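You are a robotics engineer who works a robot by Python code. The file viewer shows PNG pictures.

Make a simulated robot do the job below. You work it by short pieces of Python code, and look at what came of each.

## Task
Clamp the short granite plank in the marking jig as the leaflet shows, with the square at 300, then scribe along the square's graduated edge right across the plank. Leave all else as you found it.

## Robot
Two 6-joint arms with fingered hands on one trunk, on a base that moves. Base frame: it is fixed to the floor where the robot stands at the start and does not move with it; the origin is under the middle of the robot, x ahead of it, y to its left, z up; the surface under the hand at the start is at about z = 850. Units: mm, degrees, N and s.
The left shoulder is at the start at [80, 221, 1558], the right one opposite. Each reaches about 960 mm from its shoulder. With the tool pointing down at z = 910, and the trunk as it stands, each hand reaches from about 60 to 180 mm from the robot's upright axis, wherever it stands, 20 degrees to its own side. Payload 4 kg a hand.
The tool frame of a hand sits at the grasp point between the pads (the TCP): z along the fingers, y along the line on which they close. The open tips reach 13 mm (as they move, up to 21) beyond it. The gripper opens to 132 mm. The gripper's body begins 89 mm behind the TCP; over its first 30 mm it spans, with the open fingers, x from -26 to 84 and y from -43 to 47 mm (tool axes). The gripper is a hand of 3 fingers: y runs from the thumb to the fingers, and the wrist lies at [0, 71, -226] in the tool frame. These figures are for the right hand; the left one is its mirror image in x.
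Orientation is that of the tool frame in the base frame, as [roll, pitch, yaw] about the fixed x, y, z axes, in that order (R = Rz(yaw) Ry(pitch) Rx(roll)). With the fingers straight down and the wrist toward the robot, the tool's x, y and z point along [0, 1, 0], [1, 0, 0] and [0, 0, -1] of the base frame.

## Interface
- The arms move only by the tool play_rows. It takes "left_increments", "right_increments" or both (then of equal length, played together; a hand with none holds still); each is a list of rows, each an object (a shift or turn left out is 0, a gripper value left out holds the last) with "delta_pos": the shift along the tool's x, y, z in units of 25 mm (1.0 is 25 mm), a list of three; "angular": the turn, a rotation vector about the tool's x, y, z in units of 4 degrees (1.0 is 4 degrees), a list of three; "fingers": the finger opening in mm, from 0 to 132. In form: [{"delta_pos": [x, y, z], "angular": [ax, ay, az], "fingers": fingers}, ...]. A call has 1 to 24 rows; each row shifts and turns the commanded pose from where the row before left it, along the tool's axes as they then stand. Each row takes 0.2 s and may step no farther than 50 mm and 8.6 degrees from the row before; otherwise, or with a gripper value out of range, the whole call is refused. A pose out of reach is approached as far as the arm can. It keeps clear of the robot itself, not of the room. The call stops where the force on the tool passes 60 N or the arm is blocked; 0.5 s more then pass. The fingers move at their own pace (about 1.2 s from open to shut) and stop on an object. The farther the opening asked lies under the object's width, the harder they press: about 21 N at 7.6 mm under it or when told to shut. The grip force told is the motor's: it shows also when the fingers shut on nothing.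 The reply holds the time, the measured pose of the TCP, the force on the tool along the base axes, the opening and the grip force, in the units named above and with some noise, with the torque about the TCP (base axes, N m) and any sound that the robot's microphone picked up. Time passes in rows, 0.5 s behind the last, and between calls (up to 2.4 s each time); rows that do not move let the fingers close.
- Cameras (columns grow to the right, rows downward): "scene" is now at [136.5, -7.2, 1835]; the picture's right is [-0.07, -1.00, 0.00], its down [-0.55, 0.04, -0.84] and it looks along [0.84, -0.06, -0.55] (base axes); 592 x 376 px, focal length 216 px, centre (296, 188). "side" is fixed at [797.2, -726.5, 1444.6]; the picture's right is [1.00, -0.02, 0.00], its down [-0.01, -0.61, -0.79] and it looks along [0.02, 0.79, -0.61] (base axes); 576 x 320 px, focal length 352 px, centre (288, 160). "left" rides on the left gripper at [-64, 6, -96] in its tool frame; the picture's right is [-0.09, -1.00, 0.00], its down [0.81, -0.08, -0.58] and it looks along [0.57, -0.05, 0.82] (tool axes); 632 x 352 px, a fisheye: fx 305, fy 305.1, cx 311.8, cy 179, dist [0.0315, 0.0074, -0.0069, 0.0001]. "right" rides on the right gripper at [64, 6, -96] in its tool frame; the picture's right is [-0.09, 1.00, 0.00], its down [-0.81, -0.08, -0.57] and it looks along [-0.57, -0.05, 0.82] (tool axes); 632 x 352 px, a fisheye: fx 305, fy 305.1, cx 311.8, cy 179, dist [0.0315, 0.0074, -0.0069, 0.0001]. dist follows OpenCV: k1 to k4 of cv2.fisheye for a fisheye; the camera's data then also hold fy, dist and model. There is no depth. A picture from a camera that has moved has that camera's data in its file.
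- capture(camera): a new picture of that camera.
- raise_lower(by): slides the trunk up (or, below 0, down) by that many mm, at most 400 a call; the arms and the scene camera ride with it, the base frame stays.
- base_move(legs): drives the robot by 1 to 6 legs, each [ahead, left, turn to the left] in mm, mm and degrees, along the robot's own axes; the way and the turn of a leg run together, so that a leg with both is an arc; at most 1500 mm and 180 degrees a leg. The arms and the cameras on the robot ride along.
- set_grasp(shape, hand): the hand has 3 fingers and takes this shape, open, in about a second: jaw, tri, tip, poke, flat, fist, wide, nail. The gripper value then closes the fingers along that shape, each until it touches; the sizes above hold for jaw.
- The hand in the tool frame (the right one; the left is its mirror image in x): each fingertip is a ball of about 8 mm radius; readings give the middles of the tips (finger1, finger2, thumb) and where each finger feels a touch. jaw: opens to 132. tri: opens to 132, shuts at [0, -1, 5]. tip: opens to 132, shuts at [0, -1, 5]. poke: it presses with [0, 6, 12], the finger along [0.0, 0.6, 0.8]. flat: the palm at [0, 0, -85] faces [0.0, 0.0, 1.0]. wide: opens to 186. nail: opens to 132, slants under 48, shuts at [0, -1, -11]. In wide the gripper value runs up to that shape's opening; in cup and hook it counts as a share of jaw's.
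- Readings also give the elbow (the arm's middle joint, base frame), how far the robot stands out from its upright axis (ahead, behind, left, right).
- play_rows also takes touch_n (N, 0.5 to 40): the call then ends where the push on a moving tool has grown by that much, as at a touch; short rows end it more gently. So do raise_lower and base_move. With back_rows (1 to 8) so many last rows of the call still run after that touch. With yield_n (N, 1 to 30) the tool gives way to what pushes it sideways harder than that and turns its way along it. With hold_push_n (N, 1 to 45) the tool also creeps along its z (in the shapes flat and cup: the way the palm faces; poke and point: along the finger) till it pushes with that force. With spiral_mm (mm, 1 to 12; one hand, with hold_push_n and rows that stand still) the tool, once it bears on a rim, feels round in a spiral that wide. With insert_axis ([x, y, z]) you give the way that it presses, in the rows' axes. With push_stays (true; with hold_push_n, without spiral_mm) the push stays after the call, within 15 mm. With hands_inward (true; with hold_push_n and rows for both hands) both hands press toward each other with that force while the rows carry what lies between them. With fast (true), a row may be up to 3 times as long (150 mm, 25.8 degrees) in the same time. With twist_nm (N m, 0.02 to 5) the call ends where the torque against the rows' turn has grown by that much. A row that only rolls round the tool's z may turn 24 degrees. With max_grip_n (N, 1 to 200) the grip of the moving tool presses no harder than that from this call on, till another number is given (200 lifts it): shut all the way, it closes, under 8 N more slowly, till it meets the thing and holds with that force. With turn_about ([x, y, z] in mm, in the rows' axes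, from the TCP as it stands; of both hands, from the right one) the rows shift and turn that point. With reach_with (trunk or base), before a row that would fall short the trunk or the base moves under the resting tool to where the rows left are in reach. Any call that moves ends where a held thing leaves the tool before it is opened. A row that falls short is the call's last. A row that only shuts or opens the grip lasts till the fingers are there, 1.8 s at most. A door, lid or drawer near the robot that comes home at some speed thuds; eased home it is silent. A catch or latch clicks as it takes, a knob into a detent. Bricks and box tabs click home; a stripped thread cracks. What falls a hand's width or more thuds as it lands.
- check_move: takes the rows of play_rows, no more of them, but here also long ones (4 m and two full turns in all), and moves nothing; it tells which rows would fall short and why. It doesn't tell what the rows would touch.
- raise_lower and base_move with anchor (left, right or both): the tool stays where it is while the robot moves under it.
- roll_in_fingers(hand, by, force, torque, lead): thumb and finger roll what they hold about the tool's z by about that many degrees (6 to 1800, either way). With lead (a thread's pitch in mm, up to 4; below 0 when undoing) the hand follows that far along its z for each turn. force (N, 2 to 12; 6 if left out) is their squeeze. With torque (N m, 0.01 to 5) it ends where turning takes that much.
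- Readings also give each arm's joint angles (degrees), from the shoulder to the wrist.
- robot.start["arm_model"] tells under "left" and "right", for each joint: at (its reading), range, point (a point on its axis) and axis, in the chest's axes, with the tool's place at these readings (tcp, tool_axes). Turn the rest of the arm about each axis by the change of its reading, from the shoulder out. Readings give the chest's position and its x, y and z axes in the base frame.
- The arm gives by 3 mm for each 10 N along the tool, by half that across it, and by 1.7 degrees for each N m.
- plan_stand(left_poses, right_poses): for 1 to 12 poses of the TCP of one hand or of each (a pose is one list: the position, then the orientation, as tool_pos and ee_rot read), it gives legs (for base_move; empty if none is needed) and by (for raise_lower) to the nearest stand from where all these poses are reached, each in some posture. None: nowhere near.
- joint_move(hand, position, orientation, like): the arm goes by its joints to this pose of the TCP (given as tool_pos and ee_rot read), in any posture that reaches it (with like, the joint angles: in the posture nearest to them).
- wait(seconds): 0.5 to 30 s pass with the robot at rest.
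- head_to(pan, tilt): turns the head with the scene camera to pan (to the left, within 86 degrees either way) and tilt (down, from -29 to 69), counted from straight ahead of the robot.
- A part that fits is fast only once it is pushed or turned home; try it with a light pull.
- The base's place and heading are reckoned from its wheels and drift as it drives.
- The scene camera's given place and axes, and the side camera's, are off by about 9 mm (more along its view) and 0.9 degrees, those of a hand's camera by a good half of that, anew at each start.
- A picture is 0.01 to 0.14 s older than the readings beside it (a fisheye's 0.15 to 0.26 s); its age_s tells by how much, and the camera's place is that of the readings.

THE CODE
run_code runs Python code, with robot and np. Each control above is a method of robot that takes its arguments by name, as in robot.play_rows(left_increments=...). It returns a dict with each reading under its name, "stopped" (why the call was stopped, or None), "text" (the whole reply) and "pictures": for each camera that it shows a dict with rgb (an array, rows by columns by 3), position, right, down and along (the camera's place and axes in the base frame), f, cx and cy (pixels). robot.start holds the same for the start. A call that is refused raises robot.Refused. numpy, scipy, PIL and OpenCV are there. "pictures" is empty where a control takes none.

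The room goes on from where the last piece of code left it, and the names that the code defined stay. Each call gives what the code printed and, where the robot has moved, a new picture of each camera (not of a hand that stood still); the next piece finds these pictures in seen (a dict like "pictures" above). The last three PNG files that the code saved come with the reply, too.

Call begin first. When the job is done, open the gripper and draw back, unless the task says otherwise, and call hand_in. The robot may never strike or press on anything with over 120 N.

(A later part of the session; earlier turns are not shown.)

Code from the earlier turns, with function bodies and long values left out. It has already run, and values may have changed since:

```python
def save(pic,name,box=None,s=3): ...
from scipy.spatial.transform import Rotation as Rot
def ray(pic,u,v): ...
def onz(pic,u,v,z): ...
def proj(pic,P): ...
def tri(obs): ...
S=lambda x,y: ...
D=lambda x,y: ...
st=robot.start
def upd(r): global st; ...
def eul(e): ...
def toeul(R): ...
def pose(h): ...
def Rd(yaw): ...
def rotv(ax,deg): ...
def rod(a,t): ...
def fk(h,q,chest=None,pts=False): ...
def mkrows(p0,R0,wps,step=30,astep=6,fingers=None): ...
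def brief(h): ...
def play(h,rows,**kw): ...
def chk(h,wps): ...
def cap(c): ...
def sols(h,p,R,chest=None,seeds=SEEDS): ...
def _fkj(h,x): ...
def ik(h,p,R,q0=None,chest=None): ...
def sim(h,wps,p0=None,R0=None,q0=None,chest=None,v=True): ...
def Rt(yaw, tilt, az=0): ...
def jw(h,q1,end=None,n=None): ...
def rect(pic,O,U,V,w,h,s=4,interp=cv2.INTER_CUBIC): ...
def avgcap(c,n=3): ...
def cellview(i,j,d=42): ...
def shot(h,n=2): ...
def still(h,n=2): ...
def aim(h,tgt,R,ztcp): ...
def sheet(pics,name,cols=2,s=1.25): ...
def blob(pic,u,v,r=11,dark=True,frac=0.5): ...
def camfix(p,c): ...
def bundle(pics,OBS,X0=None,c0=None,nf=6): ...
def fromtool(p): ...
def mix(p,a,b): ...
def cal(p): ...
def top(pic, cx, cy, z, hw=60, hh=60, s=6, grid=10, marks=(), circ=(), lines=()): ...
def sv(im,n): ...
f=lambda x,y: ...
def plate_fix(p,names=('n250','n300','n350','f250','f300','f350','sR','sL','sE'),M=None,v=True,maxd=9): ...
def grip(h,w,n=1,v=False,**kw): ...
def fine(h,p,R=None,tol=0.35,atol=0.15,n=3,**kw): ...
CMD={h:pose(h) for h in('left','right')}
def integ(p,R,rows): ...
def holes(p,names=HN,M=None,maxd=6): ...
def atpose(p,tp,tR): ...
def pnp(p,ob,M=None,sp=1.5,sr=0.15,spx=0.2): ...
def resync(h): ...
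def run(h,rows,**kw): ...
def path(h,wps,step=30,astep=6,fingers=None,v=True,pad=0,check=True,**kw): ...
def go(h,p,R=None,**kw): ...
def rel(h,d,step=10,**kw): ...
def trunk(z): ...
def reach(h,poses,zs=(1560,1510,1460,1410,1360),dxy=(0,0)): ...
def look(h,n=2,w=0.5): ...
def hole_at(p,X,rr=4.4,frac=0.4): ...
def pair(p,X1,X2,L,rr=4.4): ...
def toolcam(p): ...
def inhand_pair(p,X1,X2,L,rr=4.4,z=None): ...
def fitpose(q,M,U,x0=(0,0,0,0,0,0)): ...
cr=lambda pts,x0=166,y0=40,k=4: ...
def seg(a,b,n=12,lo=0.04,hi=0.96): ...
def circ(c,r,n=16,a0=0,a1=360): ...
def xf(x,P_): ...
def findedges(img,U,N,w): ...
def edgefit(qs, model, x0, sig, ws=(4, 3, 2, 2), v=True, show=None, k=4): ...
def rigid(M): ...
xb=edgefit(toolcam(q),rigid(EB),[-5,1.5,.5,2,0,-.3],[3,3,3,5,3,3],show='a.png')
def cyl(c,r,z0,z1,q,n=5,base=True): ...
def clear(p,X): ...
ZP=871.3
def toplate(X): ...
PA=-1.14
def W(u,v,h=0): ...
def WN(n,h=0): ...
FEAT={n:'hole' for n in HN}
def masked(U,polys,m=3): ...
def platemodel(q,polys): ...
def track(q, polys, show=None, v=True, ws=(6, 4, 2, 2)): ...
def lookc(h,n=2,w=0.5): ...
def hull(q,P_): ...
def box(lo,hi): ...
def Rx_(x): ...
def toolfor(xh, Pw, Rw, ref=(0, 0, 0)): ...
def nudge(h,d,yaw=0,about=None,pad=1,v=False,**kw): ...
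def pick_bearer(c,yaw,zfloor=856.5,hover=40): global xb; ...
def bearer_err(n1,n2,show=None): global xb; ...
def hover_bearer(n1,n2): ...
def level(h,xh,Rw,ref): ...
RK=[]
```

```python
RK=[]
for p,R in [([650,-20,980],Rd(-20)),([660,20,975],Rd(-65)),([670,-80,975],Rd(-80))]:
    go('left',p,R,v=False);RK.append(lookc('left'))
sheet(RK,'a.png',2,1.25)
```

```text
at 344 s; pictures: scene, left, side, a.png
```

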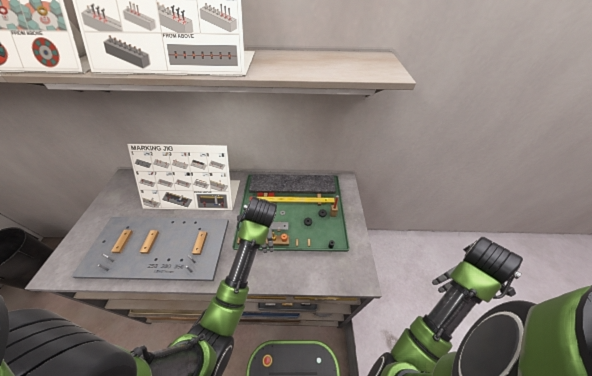

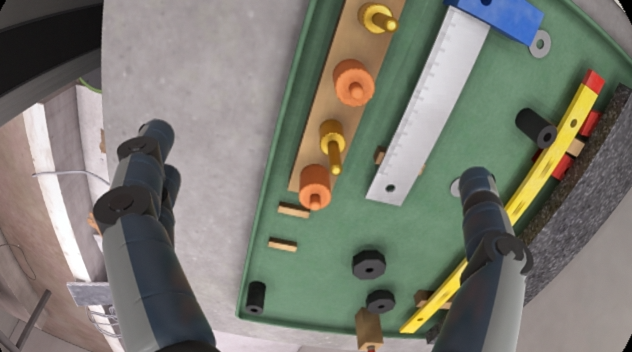

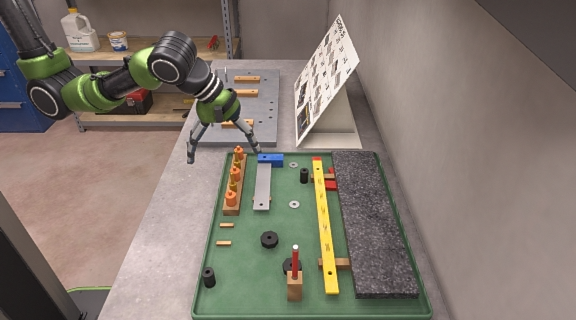

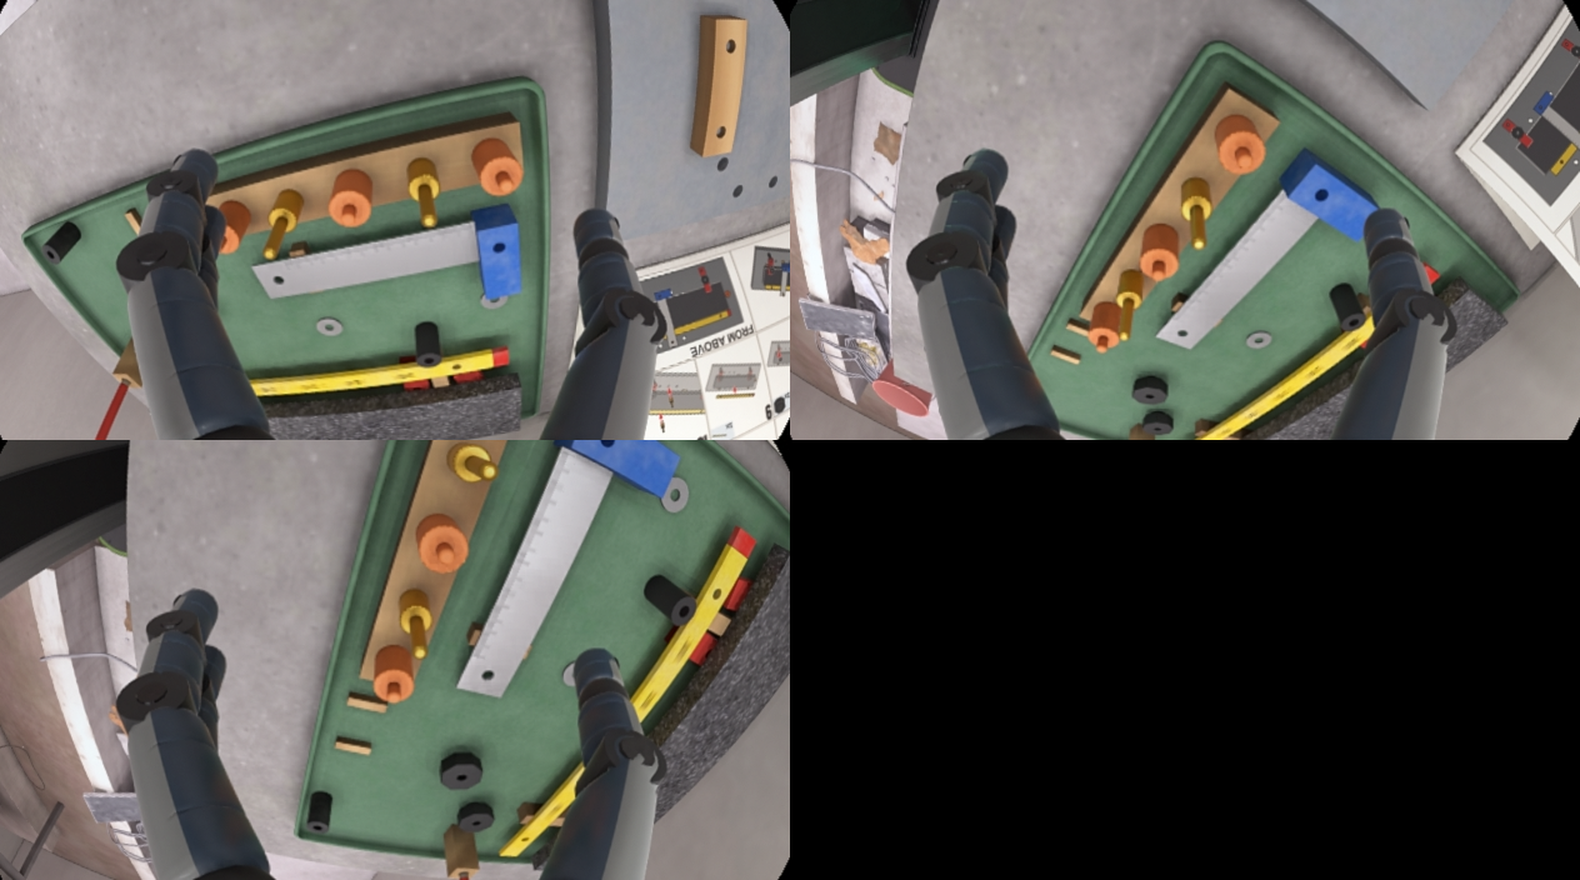

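```python
pts=dict(o3={0:(503,185),1:(1244,158)},o2={0:(348,212),1:(1158,268),2:(446,556)},o1={1:(1101,342),2:(394,694)},br2={0:(430,221),1:(1199,244),2:(489,470)},br1={0:(270,254),1:(1124,335),2:(420,653)},sqS={0:(499,247),1:(1322,195)},sqB={0:(279,280),1:(1183,333),2:(487,675)},sl2={0:(428,358),1:(1353,321),2:(684,611)},w1={0:(329,326),1:(1259,340)},w2={0:(494,300),2:(675,495)},k2={1:(1150,393),2:(461,774)},ruL={0:(456,367),2:(717,594)})
TL={}
for n,d in pts.items():
    X,rs=tri([(RK[i],*f(*p)) for i,p in d.items()]);TL[n]=X;print(n,X,np.abs(rs).max())
def stepcyl(x,q,peg=4,hp=8):
    # x: cx,cy,r,z0,z1
    d=q['position'][:2]-x[:2];a=np.degrees(np.arctan2(d[1],d[0]))
    return np.vstack([cyl(x[:2],x[2],x[3],x[4],q,8),circ([x[0],x[1],x[4]],x[2],18,a-140,a+140),cyl(x[:2],peg,x[4]+1,x[4]+hp,q,4,False)])
xo=edgefit(RK,stepcyl,[TL['o2'][0],TL['o2'][1],12,877,906],[3,3,1,4,4],show='a.png',k=5)
xbr=edgefit(RK,lambda x,q:stepcyl(x,q,4,30),[TL['br2'][0],TL['br2'][1],9,877,897],[3,3,1,4,4],show='b.png',k=5)
```

```text
o3 [685.38  27.74 910.55] 0.9
o2 [685.43 -60.27 904.74] 1.7
o1 [ 684.81 -152.02  902.69] 1.4
br2 [684.4  -14.6  931.68] 0.9
br1 [ 684.18 -102.14  929.67] 1.0
sqS [751.93  25.62 883.77] 0.4
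sqB [ 751.21 -142.77  871.71] 0.6
sl2 [856.46 -45.65 890.99] 1.7
w1 [ 827.1  -130.18  859.39] 0.6
w2 [830.83  20.34 860.21] 0.3
k2 [ 773.95 -248.79  872.71] 0.3
ruL [897.15 -24.78 877.76] 0.1
fit [683.93 -58.12  11.71 876.47 903.88] n 147 med 0.37 sd [0.08 0.08 0.04 0.3  0.21]
fit [684.41 -15.12   8.17 875.05 899.24] n 142 med 0.49 sd [0.08 0.05 0.04 0.32 0.21]
at 344 s; pictures: a.png, b.png
```

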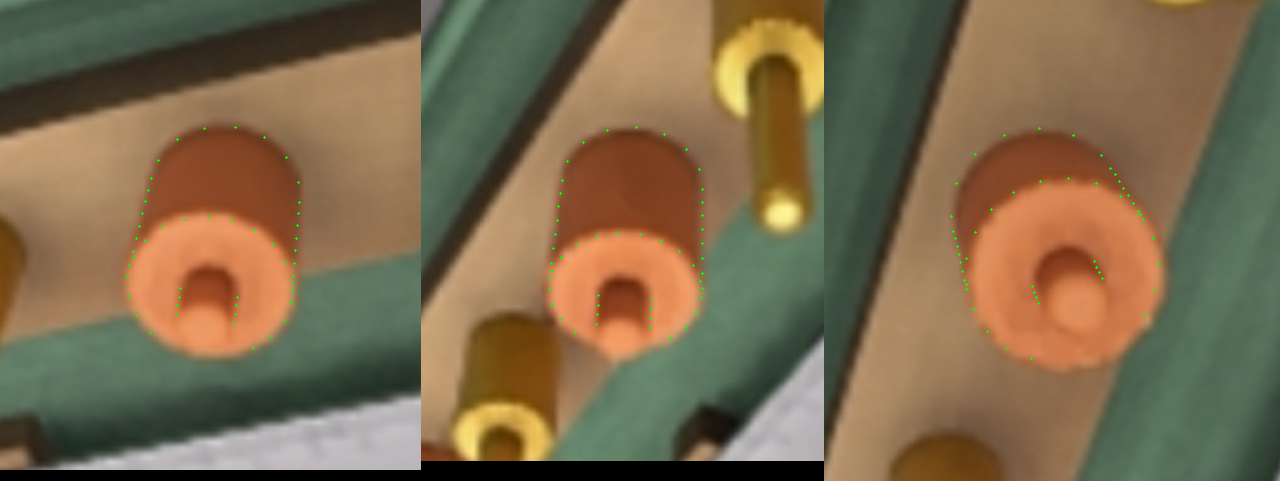

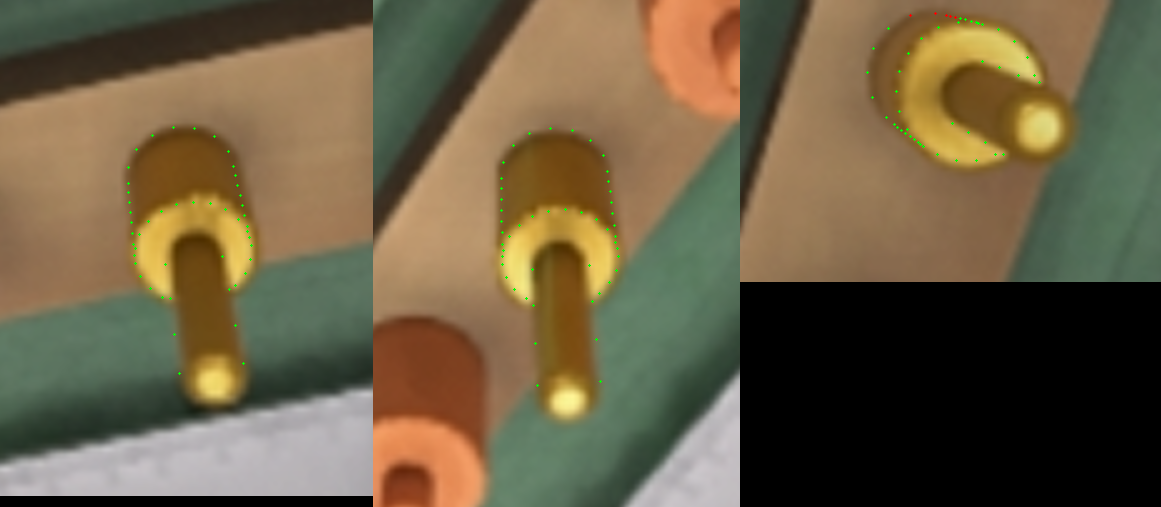

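```python
def roundmodel(parts,polys=()):
    # part axes like the tool's (z down), origin: top face centre. parts: ('circ',r,z,span) / ('side',r,z0,z1)
    memo={}
    def m(x,q):
        R=Rot.from_rotvec(np.radians([x[3],x[4],0])).as_matrix();c=R.T@(q['position']-x[:3]);a=np.degrees(np.arctan2(c[1],c[0]));out=[]
        for p in parts:
            if p[0]=='circ':out.append(circ([0,0,p[2]],p[1],p[4] if len(p)>4 else 14,a-p[3],a+p[3]))
            else:out.append(cyl([0,0],p[1],p[2],p[3],dict(position=c),max(3,int(abs(p[3]-p[2])/2.5)),False))
        M=np.vstack(out);M=np.c_[M[:,:3]@R.T+x[:3],M[:,3:]@R.T]
        if 'ok' not in memo:memo['ok']=~masked(proj(q,M[:,:3]),polys,2) if len(polys) else np.ones(len(M),bool)
        return M[memo['ok']]
    return m
def stop_parts(L=27):return[('circ',12,0,130,22),('circ',12,L,65,12),('side',12,1,L),('side',4,-1,-7),('circ',4,0,60,5)]
grip('left',40,2)
path('left',[([684,28,965],Rd(-70)),([684,28,930],None)],step=15,v=False)
q=lookc('left');t0_=q['tR'].T@(np.array([684,28,903])-q['tp'])
x=edgefit(toolcam(q),roundmodel(stop_parts()),[*t0_,0,0],[3,3,2,.1,.1],ws=(6,4,2,2));print(q['tp']+q['tR']@x[:3])
nudge('left',CMD['left'][1]@np.array([x[0],x[1]-1.5,0]))
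rel('left',[0,0,-(x[2]+2)],step=3,touch_n=3,pad=1)
q=lookc('left')
x=edgefit(toolcam(q),roundmodel(stop_parts()),[0,1.5,-2,0,0],[3,3,2,3,3],ws=(6,4,2,2),show='a.png',k=8)
```

```text
fit [ 1.72  0.13 28.6   0.02 -0.52] n 65 med 0.19 sd [0.2  0.05 0.41 0.09 0.23]
[685.23  26.84 901.82]
left: t=352.4 pos=[684.8, 26.9, 900.8] rot=[179.9, -0.1, -70.1] F=[-0.2, -0.1, 0.5] T=[-0.01, 0.03, 0.03] w=39.6 gf=0.0 q=[-5.1, 0.4, 0.0, 104.6, -16.7, -68.7, -154.0] stop=None
fit [-0.56  1.15 -2.29  0.15 -0.76] n 65 med 0.15 sd [0.17 0.04 0.27 0.14 0.21]
at 353 s; pictures: scene, left, side, a.png
```

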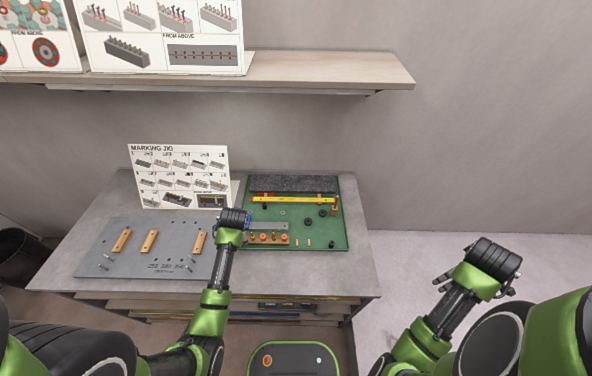

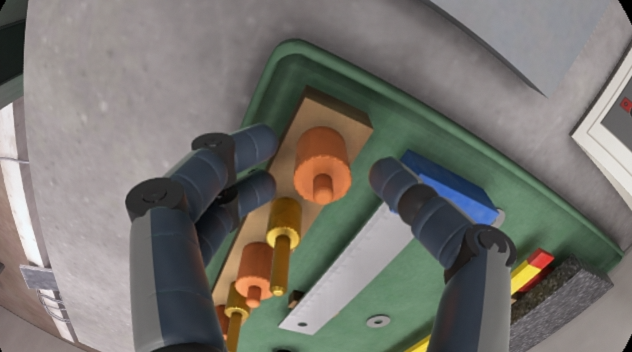

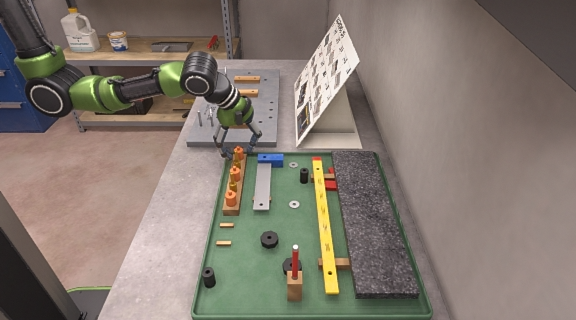

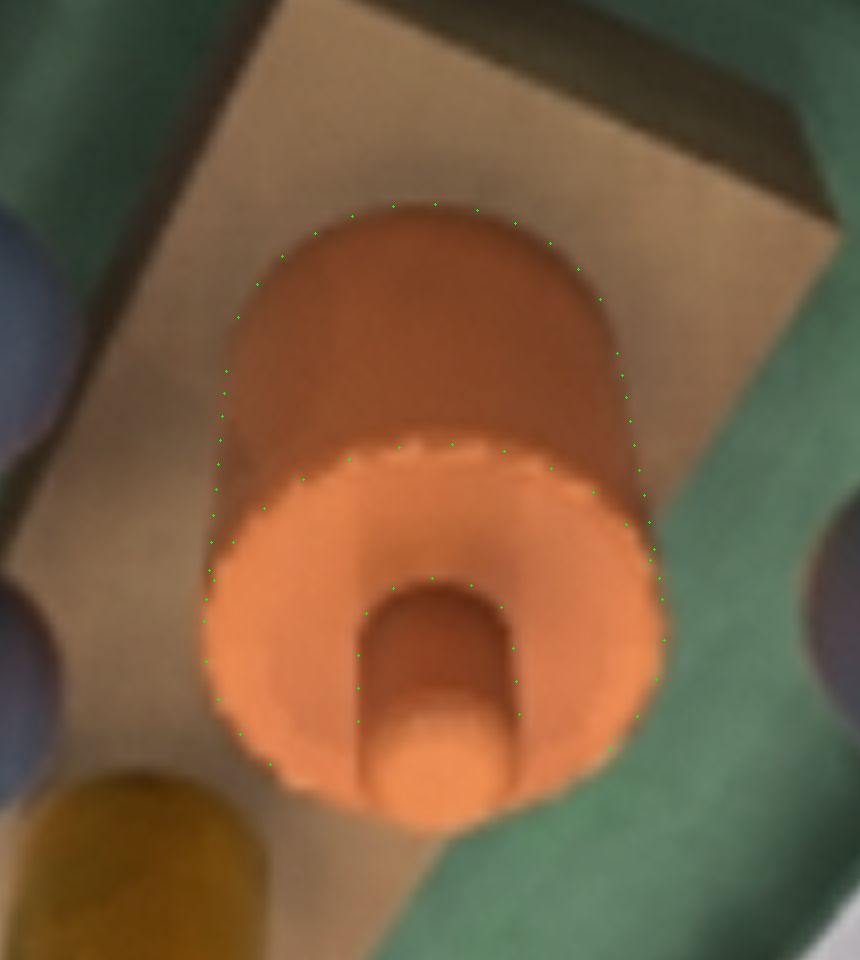

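```python
nudge('left',CMD['left'][1]@np.array([-.5,-1.5,0]))
grip('left',0,3,v=True,max_grip_n=14)
q=lookc('left');print(st['left_mean force'],st.get('left_touch'))
xs=edgefit(toolcam(q),roundmodel(stop_parts()),[0,3,-2,0,0],[3,3,2,3,3],ws=(6,4,2,2))
r=rel('left',[0,0,24],step=1.5,touch_n=6)
if not r['stopped']:
    rel('left',[0,0,40])
    q=lookc('left',w=2)
    xs=edgefit(toolcam(q),roundmodel(stop_parts()),xs,[3,3,2,3,3],ws=(6,4,2,2),show='a.png',k=8)
```

```text
left: t=355.0 pos=[686.6, 27.6, 899.8] rot=[179.9, -0.1, -70.1] F=[0.2, -0.4, -0.3] T=[-0.03, 0.0, -0.03] w=15.8 gf=9.8 q=[-4.9, 0.6, 0.0, 104.3, -16.6, -68.5, -154.1] stop=None [[-12.2, 15.8, 5.3], [11.7, 13.9, 4.8], [-0.8, -15.8, 3.1]]
[-0.1, -0.41, -0.25] [[-8.4, 11.1, 5.2], [6.9, 10.6, 4.0], [-0.9, -10.3, 4.1]]
fit [-1.15  2.34 -4.08  0.89 -0.27] n 60 med 0.20 sd [0.17 0.04 0.27 0.17 0.24]
left: t=359.2 pos=[686.8, 28.0, 923.6] rot=[179.9, -0.1, -70.1] F=[0.0, 0.6, -0.2] T=[0.0, 0.01, 0.03] w=15.7 gf=9.7 q=[-4.8, 1.2, 0.0, 107.7, -16.2, -72.3, -155.4] stop=None
left: t=360.4 pos=[686.5, 28.3, 964.1] rot=[179.9, -0.1, -70.1] F=[0.0, 0.2, 0.1] T=[0.05, 0.04, 0.04] w=15.7 gf=9.7 q=[-5.0, 2.8, 0.0, 112.8, -15.8, -78.8, -157.2] stop=None
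fit [-0.8   2.25 -3.64  0.91 -0.97] n 61 med 0.24 sd [0.18 0.04 0.29 0.18 0.27]
at 362 s; pictures: scene, left, side, a.png
```

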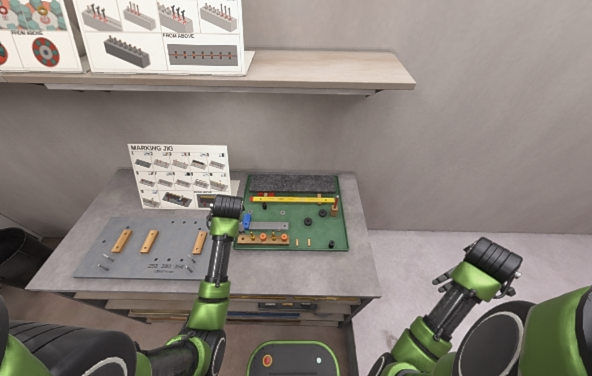

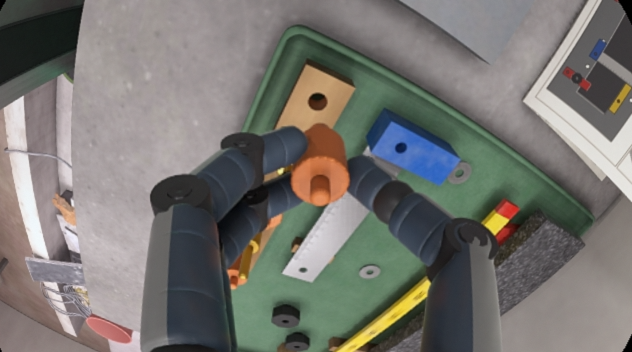

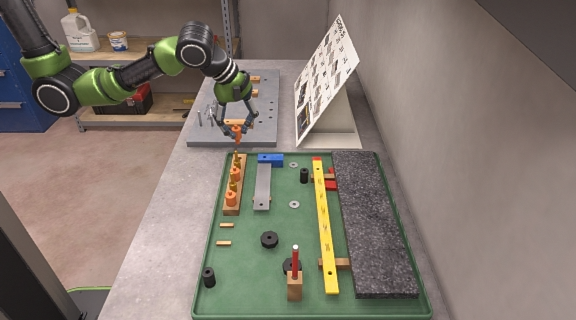

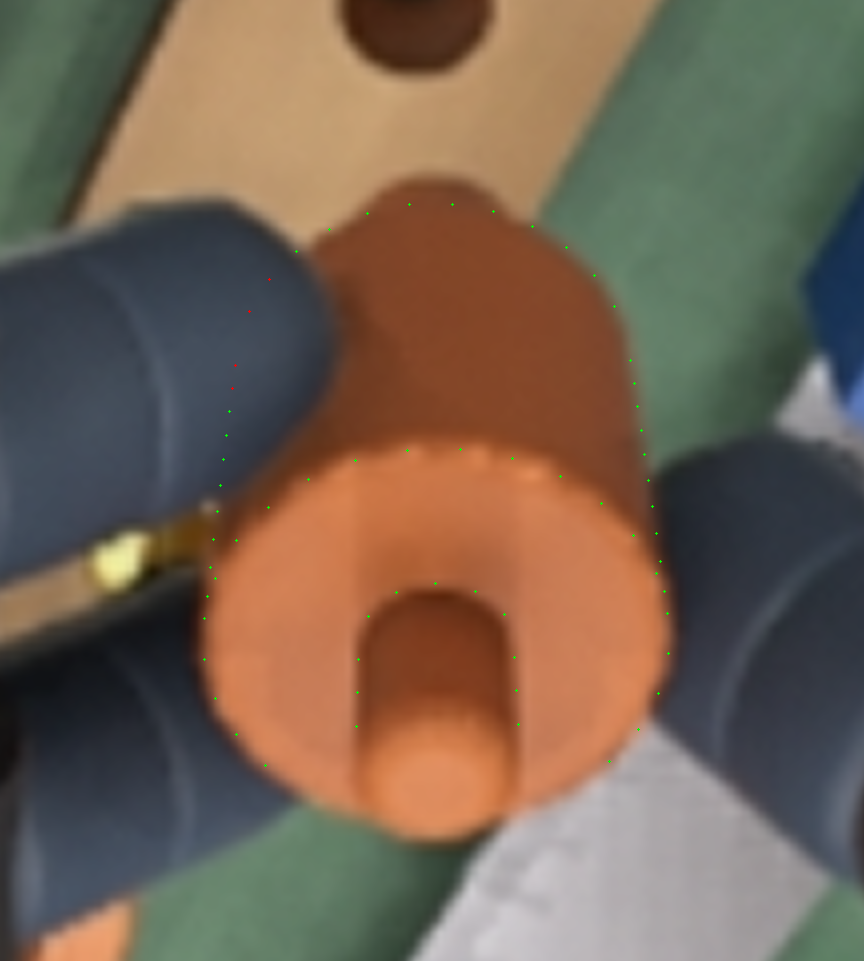

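```python
FMR=[np.array(x,np.float32) for x in([(135,185),(215,128),(310,120),(310,215),(240,265),(232,352),(135,352)],[(335,150),(385,148),(482,212),(508,228),(508,352),(418,352),(418,250),(335,200)])]
FT=[np.array([(255,120),(300,122),(311,140),(300,160),(285,172),(255,172)],np.float32),np.array([(347,158),(375,150),(400,200),(347,195)],np.float32),np.array([(255,180),(292,178),(300,200),(255,215)],np.float32)]
def stop_held():return[('circ',12,0,130,22),('circ',12,27,65,12),('side',12,1,27),('side',4,-1,-7),('circ',4,0,60,5)]
FOOT=np.array([0,0,44.])
def R5(x):return np.r_[x[:5],0]
def round_err(target,parts,foot,rad,show=None,ztop=-12,v=True):
    global xs
    q=lookc('left');xs=edgefit(toolcam(q),roundmodel(parts,FT),xs,[2,2,.5,2,2],v=False,ws=(3,2,2))
    hp=hull(toolcam(q),xf(R5(xs),np.vstack([circ([0,0,z],r)[:,:3] for z,r in rad])))
    q2=track(q,FMR+[hp],show=show,v=v)
    Fp=q2['tp']+q2['tR']@xf(R5(xs),np.array(foot,float));e=Fp-target;ax=q2['tR']@Rx_(R5(xs))[:,2]
    print('xs',xs,'err',e,'tilt',np.degrees(ax[:2]));return e,q2
SRAD=[(-10,4),(0,12),(27,12),(44,6)]
def hover_round(target,yaw,parts,foot,rad,h1=25,h2=6,tol=.4):
    p,R=toolfor(R5(xs),target+[0,0,h1],Rd(yaw),foot)
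    go('left',p+[0,0,15],R,v=False);go('left',p,R,step=8,v=False)
    e,q2=round_err(target,parts,foot,rad)
    level('left',R5(xs),Rd(yaw),foot)
    nudge('left',[-e[0],-e[1],h2-e[2]])
    for i in range(4):
        e,q2=round_err(target,parts,foot,rad,'a.png')
        if np.abs(e[:2]).max()<tol:break
        nudge('left',[-e[0]*.75,-e[1]*.75,0])
    return e
path('left',[([700,150,1040],Rd(-40)),([700,330,1060],Rd(-10))],v=False);trunk(1375)
path('left',[([690,480,965],Rd(10))],v=False)
e=hover_round(WN('sE'),10,stop_held(),FOOT,SRAD)
```

```text
trunk [161.7, -184.1, 1376.8] None
track ['f250', 'sE'] d [-0.75  1.78 -0.15] [-0.01 -0.01  0.04]
xs [-1.6   2.3  -4.86 -0.06 -1.98] err [-2.24  0.65 26.06] tilt [-0.73 -1.18]
Traceback (most recent call last):
  File "code58", line 22, in hover_round
    e,q2=round_err(target,parts,foot,rad,'a.png')
         ~~~~~~~~~^^^^^^^^^^^^^^^^^^^^^^^^^^^^^^^
  File "code58", line 11, in round_err
    q2=track(q,FMR+[hp],show=show,v=v)
  File "code42", line 21, in track
    M,used=platemodel(q,polys);c=q['tp'].copy();M=M.copy();M[:,:3]-=c
           ~~~~~~~~~~^^^^^^^^^
  File "code42", line 18, in platemodel
    return np.vstack(M),used
           ~~~~~~~~~^^^
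ValueError: need at least one array to concatenate
at 375 s; pictures: scene, right, left, side
```

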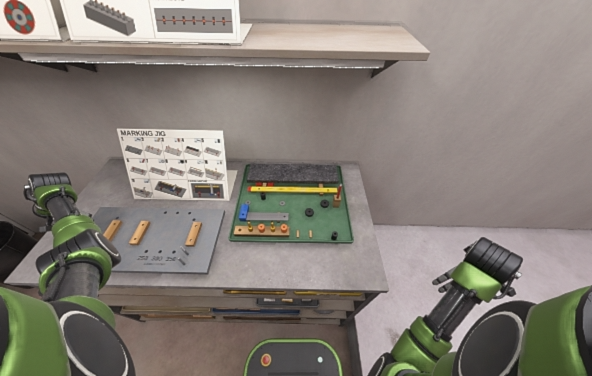

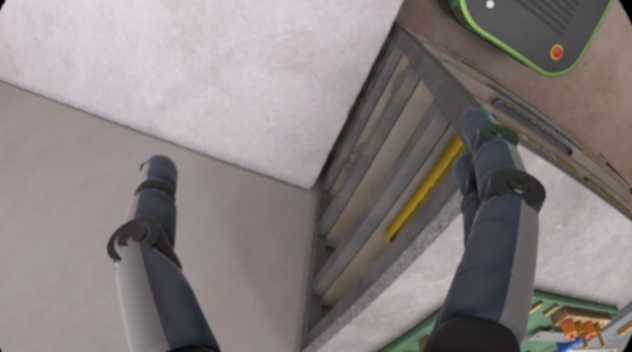

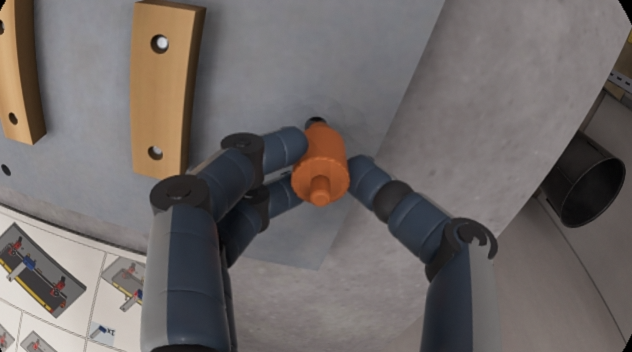

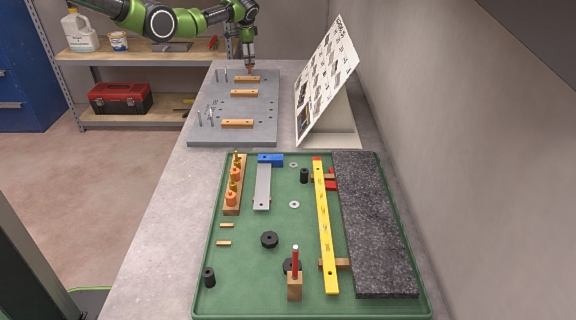

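```python
EXTRA={}
def bearer_feat(v):
    h=15.3
    return np.vstack([seg(W(22,v+15,h),W(118,v+15,h),6),seg(W(22,v-15,h),W(118,v-15,h),6),seg(W(22,v-15,h),W(22,v+15,h),4),seg(W(118,v-15,h),W(118,v+15,h),4),circ(W(40,v,h),4.5,6),circ(W(100,v,h),4.5,6)])
EXTRA['bL']=lambda q:bearer_feat(212.8);EXTRA['bM']=lambda q:bearer_feat(102.3);EXTRA['bR']=lambda q:bearer_feat(-103.3)
def platemodel(q,polys):
    M=[];used=[]
    for n,k in list(FEAT.items())+list(EXTRA.items()):
        if callable(k):m=k(q)
        else:
            c=WN(n);m=circ(c,6.25,20) if k=='hole' else cyl(c,3.9,ZP,ZP+8,q,3) if k=='pin' else cyl(c,3.9,ZP,ZP+30,q,4)
        U=proj(q,m[:,:3]);ok=(U[:,0]>14)&(U[:,0]<618)&(U[:,1]>5)&(U[:,1]<346)&~masked(U,polys)&(np.linalg.norm(m[:,:3]-q['position'],axis=1)<330)
        if ok.mean()>.25:M.append(m[ok]);used.append(n)
    return np.vstack(M),used
e,q2=round_err(WN('sE'),stop_held(),FOOT,SRAD,'a.png')
save(q2,'b.png',(270,90,370,215),8)
```

```text
track ['sE', 'bL', 'bM'] d [-0.23  2.69 -1.94] [ 0.06 -0.04  0.19]
xs [-1.5   2.24 -4.86  0.03 -1.54] err [0.5  1.41 3.35] tilt [0.37 0.18]
at 375 s; pictures: scene, side, a.png, b.png
```

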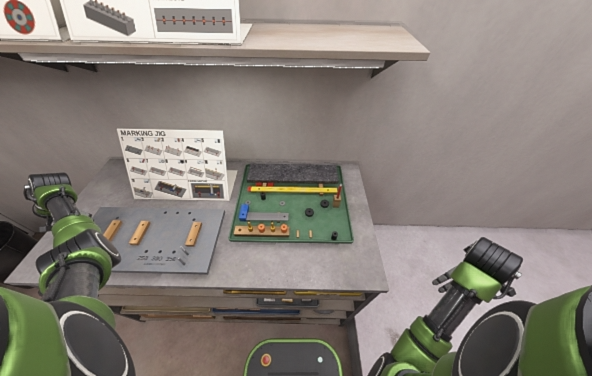

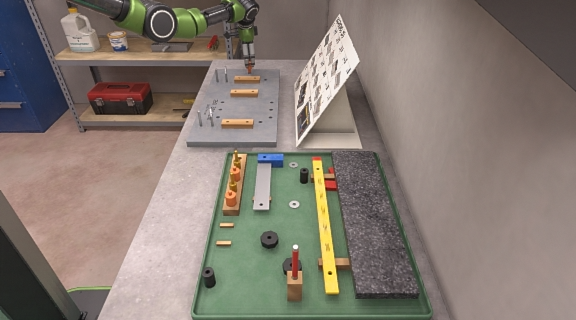

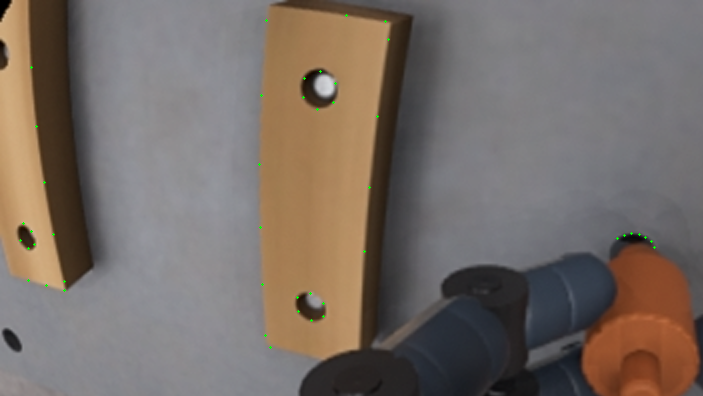

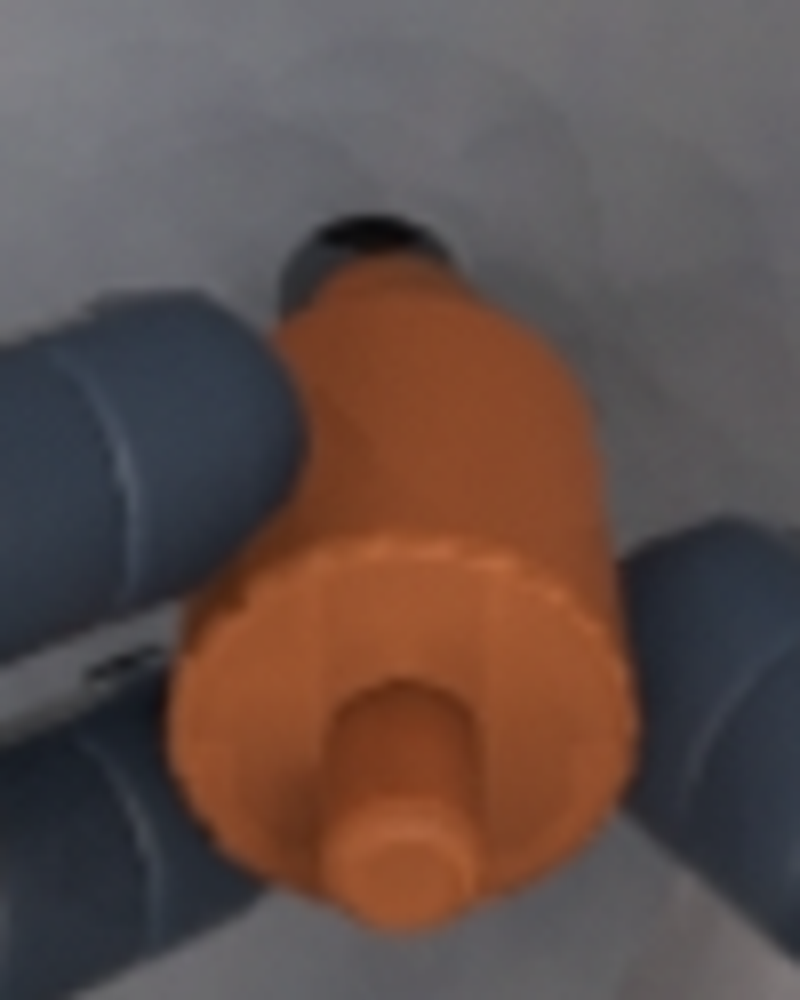

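```python
def roundmodel(parts,polys=()):
    memo={}
    def m(x,q):
        dr=x[5] if len(x)>5 else 0
        R=Rot.from_rotvec(np.radians([x[3],x[4],0])).as_matrix();c=R.T@(q['position']-x[:3]);a=np.degrees(np.arctan2(c[1],c[0]));out=[]
        for p in parts:
            if p[0]=='circ':out.append(circ([0,0,p[2]],p[1]+dr,p[4] if len(p)>4 else 14,a-p[3],a+p[3]))
            else:out.append(cyl([0,0],p[1]+dr,p[2],p[3],dict(position=c),max(3,int(abs(p[3]-p[2])/2.5)),False))
        M=np.vstack(out);M=np.c_[M[:,:3]@R.T+x[:3],M[:,3:]@R.T]
        if 'ok' not in memo:memo['ok']=~masked(proj(q,M[:,:3]),polys,2) if len(polys) else np.ones(len(M),bool)
        return M[memo['ok']]
    return m
ZH=-2.6
def round_err(target,parts,foot,rad,show=None,v=True):
    global xs
    q=lookc('left');xs=edgefit(toolcam(q),roundmodel(parts,FT),[xs[0],xs[1],ZH,xs[3],xs[4],0],[2,2,.05,2,2,.3],v=False,ws=(4,3,2))
    hp=hull(toolcam(q),xf(R5(xs),np.vstack([circ([0,0,z],r)[:,:3] for z,r in rad])))
    q2=track(q,FMR+[hp],show=show,v=v)
    Fp=q2['tp']+q2['tR']@xf(R5(xs),np.array(foot,float));e=Fp-target;ax=q2['tR']@Rx_(R5(xs))[:,2]
    print('xs',xs,'err',e,'tilt',np.degrees(ax[:2]));return e,q2
def stop_held():return[('circ',12,0,130,22),('circ',12,27,20,0),('side',12,1,27),('side',4,-1,-7),('circ',4,0,60,5)][:1]+[('side',12,1,27),('side',4,-1,-7),('circ',4,0,60,5),('circ',12,27,65,12)]
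def servo_round(target,parts,foot,rad,tol=.4):
    for i in range(5):
        e,q2=round_err(target,parts,foot,rad,'a.png',v=False)
        if np.abs(e[:2]).max()<tol:break
        nudge('left',[-e[0]*.75,-e[1]*.75,0])
    return e,q2
e,q2=servo_round(WN('sE'),stop_held(),FOOT,SRAD)
r=rel('left',[0,0,-24],step=1.2,touch_n=3)
e,q2=round_err(WN('sE'),stop_held(),FOOT,SRAD);print(st['left_mean force']);save(q2,'b.png',(270,90,370,215),6)
```

```text
xs [-0.15  2.07 -2.61  0.44 -1.82  0.09] err [1.65 2.09 1.09] tilt [-0.01  0.52]
xs [-0.24  2.11 -2.61 -0.3  -3.14  0.14] err [-0.35 -0.44  4.2 ] tilt [-1.18 -0.3 ]
xs [-0.27  2.11 -2.61 -0.32 -3.13  0.13] err [-0.24 -0.46  4.18] tilt [-1.22 -0.32]
xs [-0.27  2.11 -2.61 -0.3  -3.14  0.13] err [-0.25 -0.46  4.18] tilt [-1.23 -0.3 ]
xs [-0.3   2.12 -2.61 -0.33 -3.3   0.12] err [-0.3   0.64  4.64] tilt [-1.37 -0.34]
left: t=385.8 pos=[673.9, 595.2, 895.3] rot=[180.0, -1.8, 10.0] F=[-0.4, -0.7, 1.7] T=[-0.01, 0.02, -0.02] w=14.9 gf=13.3 q=[47.9, 50.7, 0.0, 38.0, -33.0, -64.4, -119.2] stop=stopped in row 20 (left hand): the force on the tool changed by as much as was asked; the commanded pose now lies on the row's line, as far along as the tool got
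track ['bL'] d [-0.43  2.54 -0.72] [-0.06  0.09  0.17]
xs [-0.16  1.79 -2.61 -0.08 -2.04  0.04] err [  1.45   0.61 -18.16] tilt [-0.22 -0.13]
[-0.66, -0.08, 1.28]
at 386 s; pictures: scene, left, side, a.png, b.png
```

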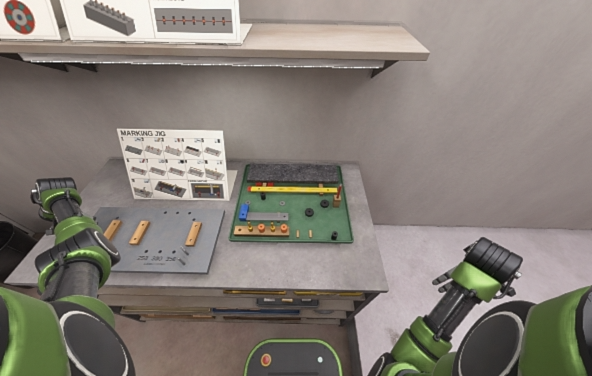

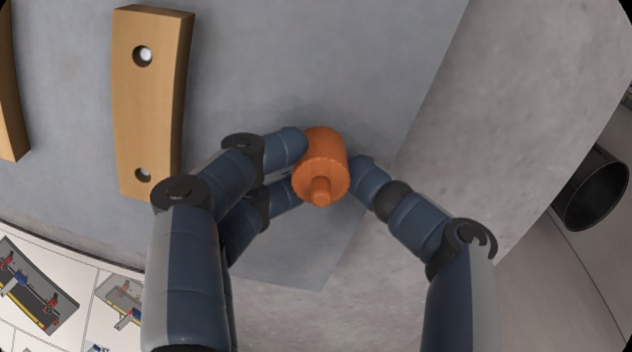

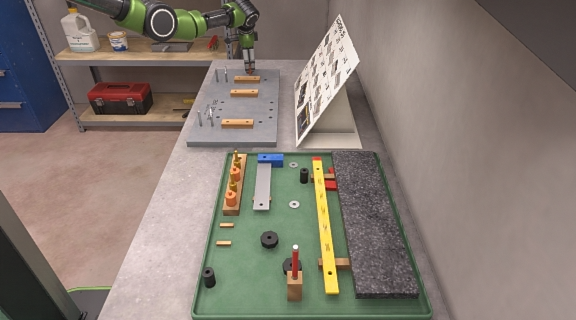

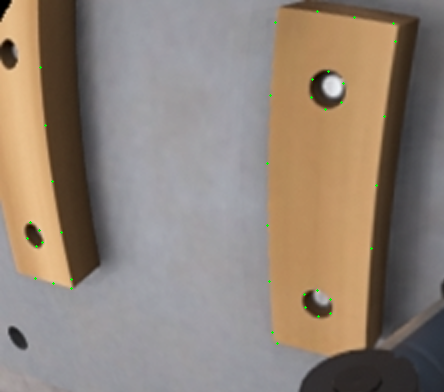

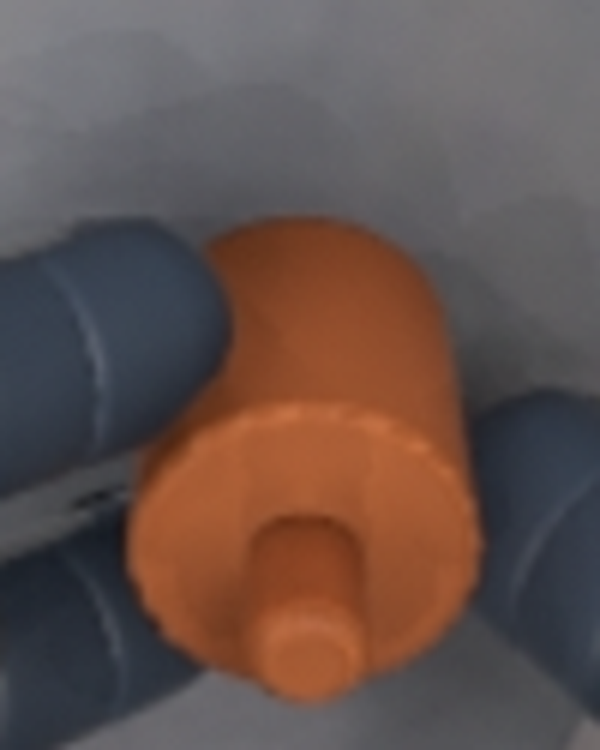

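```python
rel('left',[0,0,-2.5],step=.7,touch_n=4)
grip('left',42,2);rel('left',[0,0,50],v=False)
FEAT.pop('sE',None)
EXTRA['sE']=lambda q:np.vstack([cyl(WN('sE'),12,ZP,ZP+27,q,4),circ(WN('sE',27),12,10)])
def pick_round(c,yaw,parts,held,opening,zrel=-2.3,yoff=2.3,lift=24,hover=27,force=14,lift2=40):
    global xs,ZH
    c=np.array(c,float);grip('left',opening,2)
    path('left',[(c+[0,0,hover+30],Rd(yaw)),(c+[0,0,hover],None)],step=15,v=False)
    q=lookc('left');t=q['tR'].T@(c-q['tp'])
    x=edgefit(toolcam(q),roundmodel(parts),[*t,0,0,0],[3,3,.5,.1,.1,.2],ws=(6,4,2,2));print('world',q['tp']+q['tR']@x[:3])
    nudge('left',CMD['left'][1]@np.array([x[0]+.3,x[1]-yoff,0]))
    r=rel('left',[0,0,-(x[2]-zrel)],step=3,touch_n=3,pad=1);assert not r['stopped']
    q=lookc('left');x=edgefit(toolcam(q),roundmodel(parts),[0,yoff,zrel,0,0,0],[3,3,.7,1,1,.1],ws=(6,4,2,2))
    if np.hypot(x[0]+.3,x[1]-yoff)>.8:nudge('left',CMD['left'][1]@np.array([x[0]+.3,x[1]-yoff,0])*.8)
    grip('left',0,3,v=True,max_grip_n=force);ZH=x[2]-.3
    r=rel('left',[0,0,lift],step=1.5,touch_n=6);assert not r['stopped']
    rel('left',[0,0,lift2],v=False)
    q=lookc('left',w=2)
    xs=edgefit(toolcam(q),roundmodel(held,FT),[-.3,yoff,ZH,0,0,0],[2,2,.05,2,2,.3],ws=(5,4,2,2),show='b.png',k=6)
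path('left',[([700,480,975],Rd(0)),([700,250,985],Rd(-35)),([690,20,990],Rd(-70))],v=False)
pick_round([685,-58.5,902.5],-80,stop_parts(),stop_held(),40,lift2=65)
path('left',[([700,60,990],Rd(-60)),([715,300,975],Rd(-15)),([730,480,965],Rd(20))],v=False)
e=hover_round(WN('sL'),20,stop_held(),FOOT,SRAD)
```

```text
left: t=387.6 pos=[674.1, 595.4, 895.0] rot=[180.0, -1.8, 10.0] F=[-0.3, 0.1, 2.3] T=[-0.02, 0.01, -0.03] w=15.7 gf=14.0 q=[47.9, 50.8, 0.0, 37.7, -33.1, -64.2, -119.0] stop=None
fit [ 1.4   0.92 25.12 -0.03 -0.22 -0.09] n 65 med 0.24 sd [0.35 0.06 0.62 0.09 0.2  0.06]
world [683.94 -58.94 903.  ]
left: t=402.1 pos=[686.5, -59.9, 901.5] rot=[179.8, -0.3, -80.0] F=[-0.4, -0.1, 0.0] T=[0.0, -0.01, -0.01] w=40.3 gf=0.0 q=[-16.0, 5.0, 0.0, 112.3, -16.3, -80.6, -156.8] stop=None
fit [-2.27  2.27 -1.41  0.01 -0.72 -0.11] n 65 med 0.24 sd [0.45 0.07 0.67 0.15 0.29 0.07]
left: t=405.2 pos=[685.6, -59.0, 901.1] rot=[179.8, -0.3, -80.0] F=[-1.1, 0.2, -1.5] T=[0.0, 0.03, 0.0] w=16.8 gf=11.9 q=[-15.8, 4.8, 0.0, 112.3, -16.2, -80.5, -156.9] stop=None [[-12.2, 15.3, 5.4], [11.8, 14.1, 4.7], [-0.3, -17.5, 2.7]]
left: t=408.7 pos=[687.0, -59.1, 924.8] rot=[179.8, -0.3, -80.0] F=[-0.2, 0.0, 0.1] T=[0.01, 0.03, -0.02] w=16.3 gf=14.2 q=[-15.9, 6.3, 0.0, 114.7, -16.1, -84.2, -157.9] stop=None
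fit [-0.21  2.24 -1.72  0.98 -2.24  0.02] n 39 med 0.51 sd [0.1  0.06 0.05 0.34 0.47 0.06]
track ['f250', 'f300', 'sL', 'bL', 'sE'] d [-0.37  1.26  0.48] [ 0.19 -0.94  0.01]
xs [-0.39  1.71 -1.72  0.45 -1.28 -0.13] err [ 1.18  1.61 25.17] tilt [2.1  0.04]
track ['f250', 'sL', 'bL', 'sE'] d [ 0.13  0.06 -0.59] [-0.06 -0.51  0.  ]
xs [-0.44  1.77 -1.72  0.69 -1.19 -0.13] err [ 0.37 -0.87  4.94] tilt [0.61 0.11]
track ['f250', 'bL', 'sE'] d [ 0.31  0.72 -1.12] [-0.29 -0.05  0.03]
xs [-0.42  1.75 -1.72  0.68 -1.26 -0.14] err [-0.57 -0.62  3.77] tilt [ 0.09 -0.17]
track ['f250', 'bL', 'sE'] d [-0.21  1.77 -1.2 ] [-0.28 -0.05  0.03]
xs [-0.44  1.78 -1.72  0.68 -1.31 -0.13] err [-1.07  1.43  4.29] tilt [ 0.04 -0.18]
track ['f250', 'sL', 'bL', 'sE'] d [-0.2   0.78  0.32] [-0.07 -0.44  0.01]
xs [-0.42  1.73 -1.72  0.56 -1.3  -0.13] err [0.47 0.27 6.05] tilt [ 0.48 -0.07]
at 426 s; pictures: scene, left, side, b.png, a.png
```

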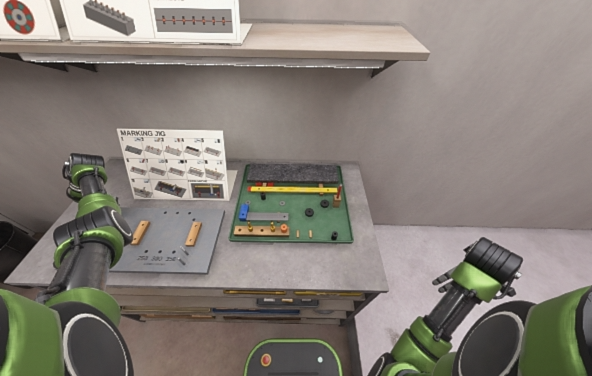

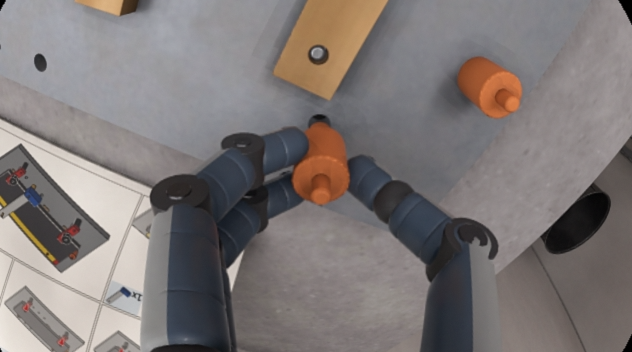

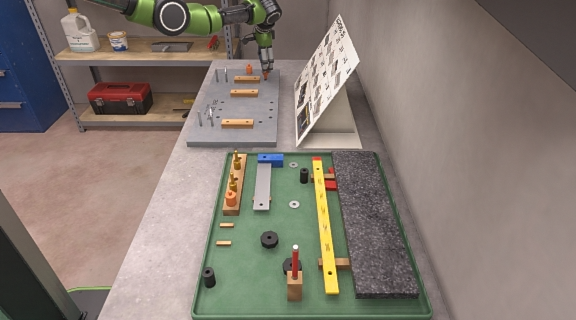

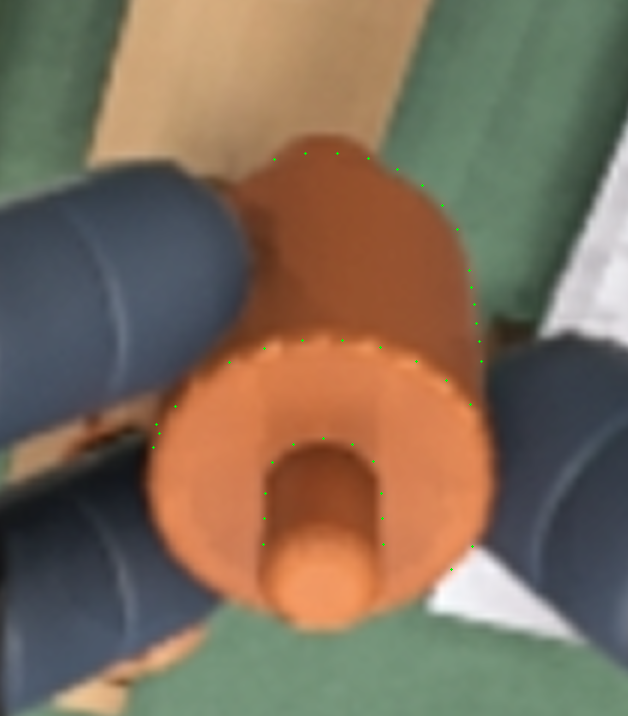

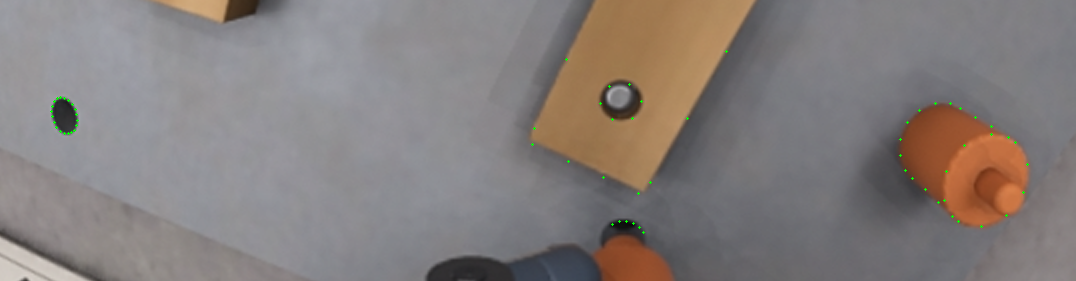

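```python
r=rel('left',[0,0,-26],step=1.2,touch_n=3)
e,q2=round_err(WN('sL'),stop_held(),FOOT,SRAD);print(st['left_mean force']);save(q2,'b.png',(270,90,370,215),5)
```

```text
left: t=431.6 pos=[738.2, 533.0, 897.1] rot=[179.3, -1.3, 20.0] F=[-1.9, 1.0, 0.9] T=[0.03, 0.03, 0.01] w=15.9 gf=14.0 q=[39.6, 57.8, 0.0, 24.4, -38.8, -70.5, -99.6] stop=stopped in row 22 (left hand): the force on the tool changed by as much as was asked; the commanded pose now lies on the row's line, as far along as the tool got
track ['f250', 'bL', 'sE'] d [ 0.51  1.16 -1.45] [-0.3  -0.03  0.04]
xs [-0.27  1.62 -1.72  0.85 -1.28 -0.13] err [  0.31   0.41 -17.91] tilt [-0.   -0.02]
[-1.28, -0.33, 2.05]
at 432 s; pictures: scene, left, side, b.png
```

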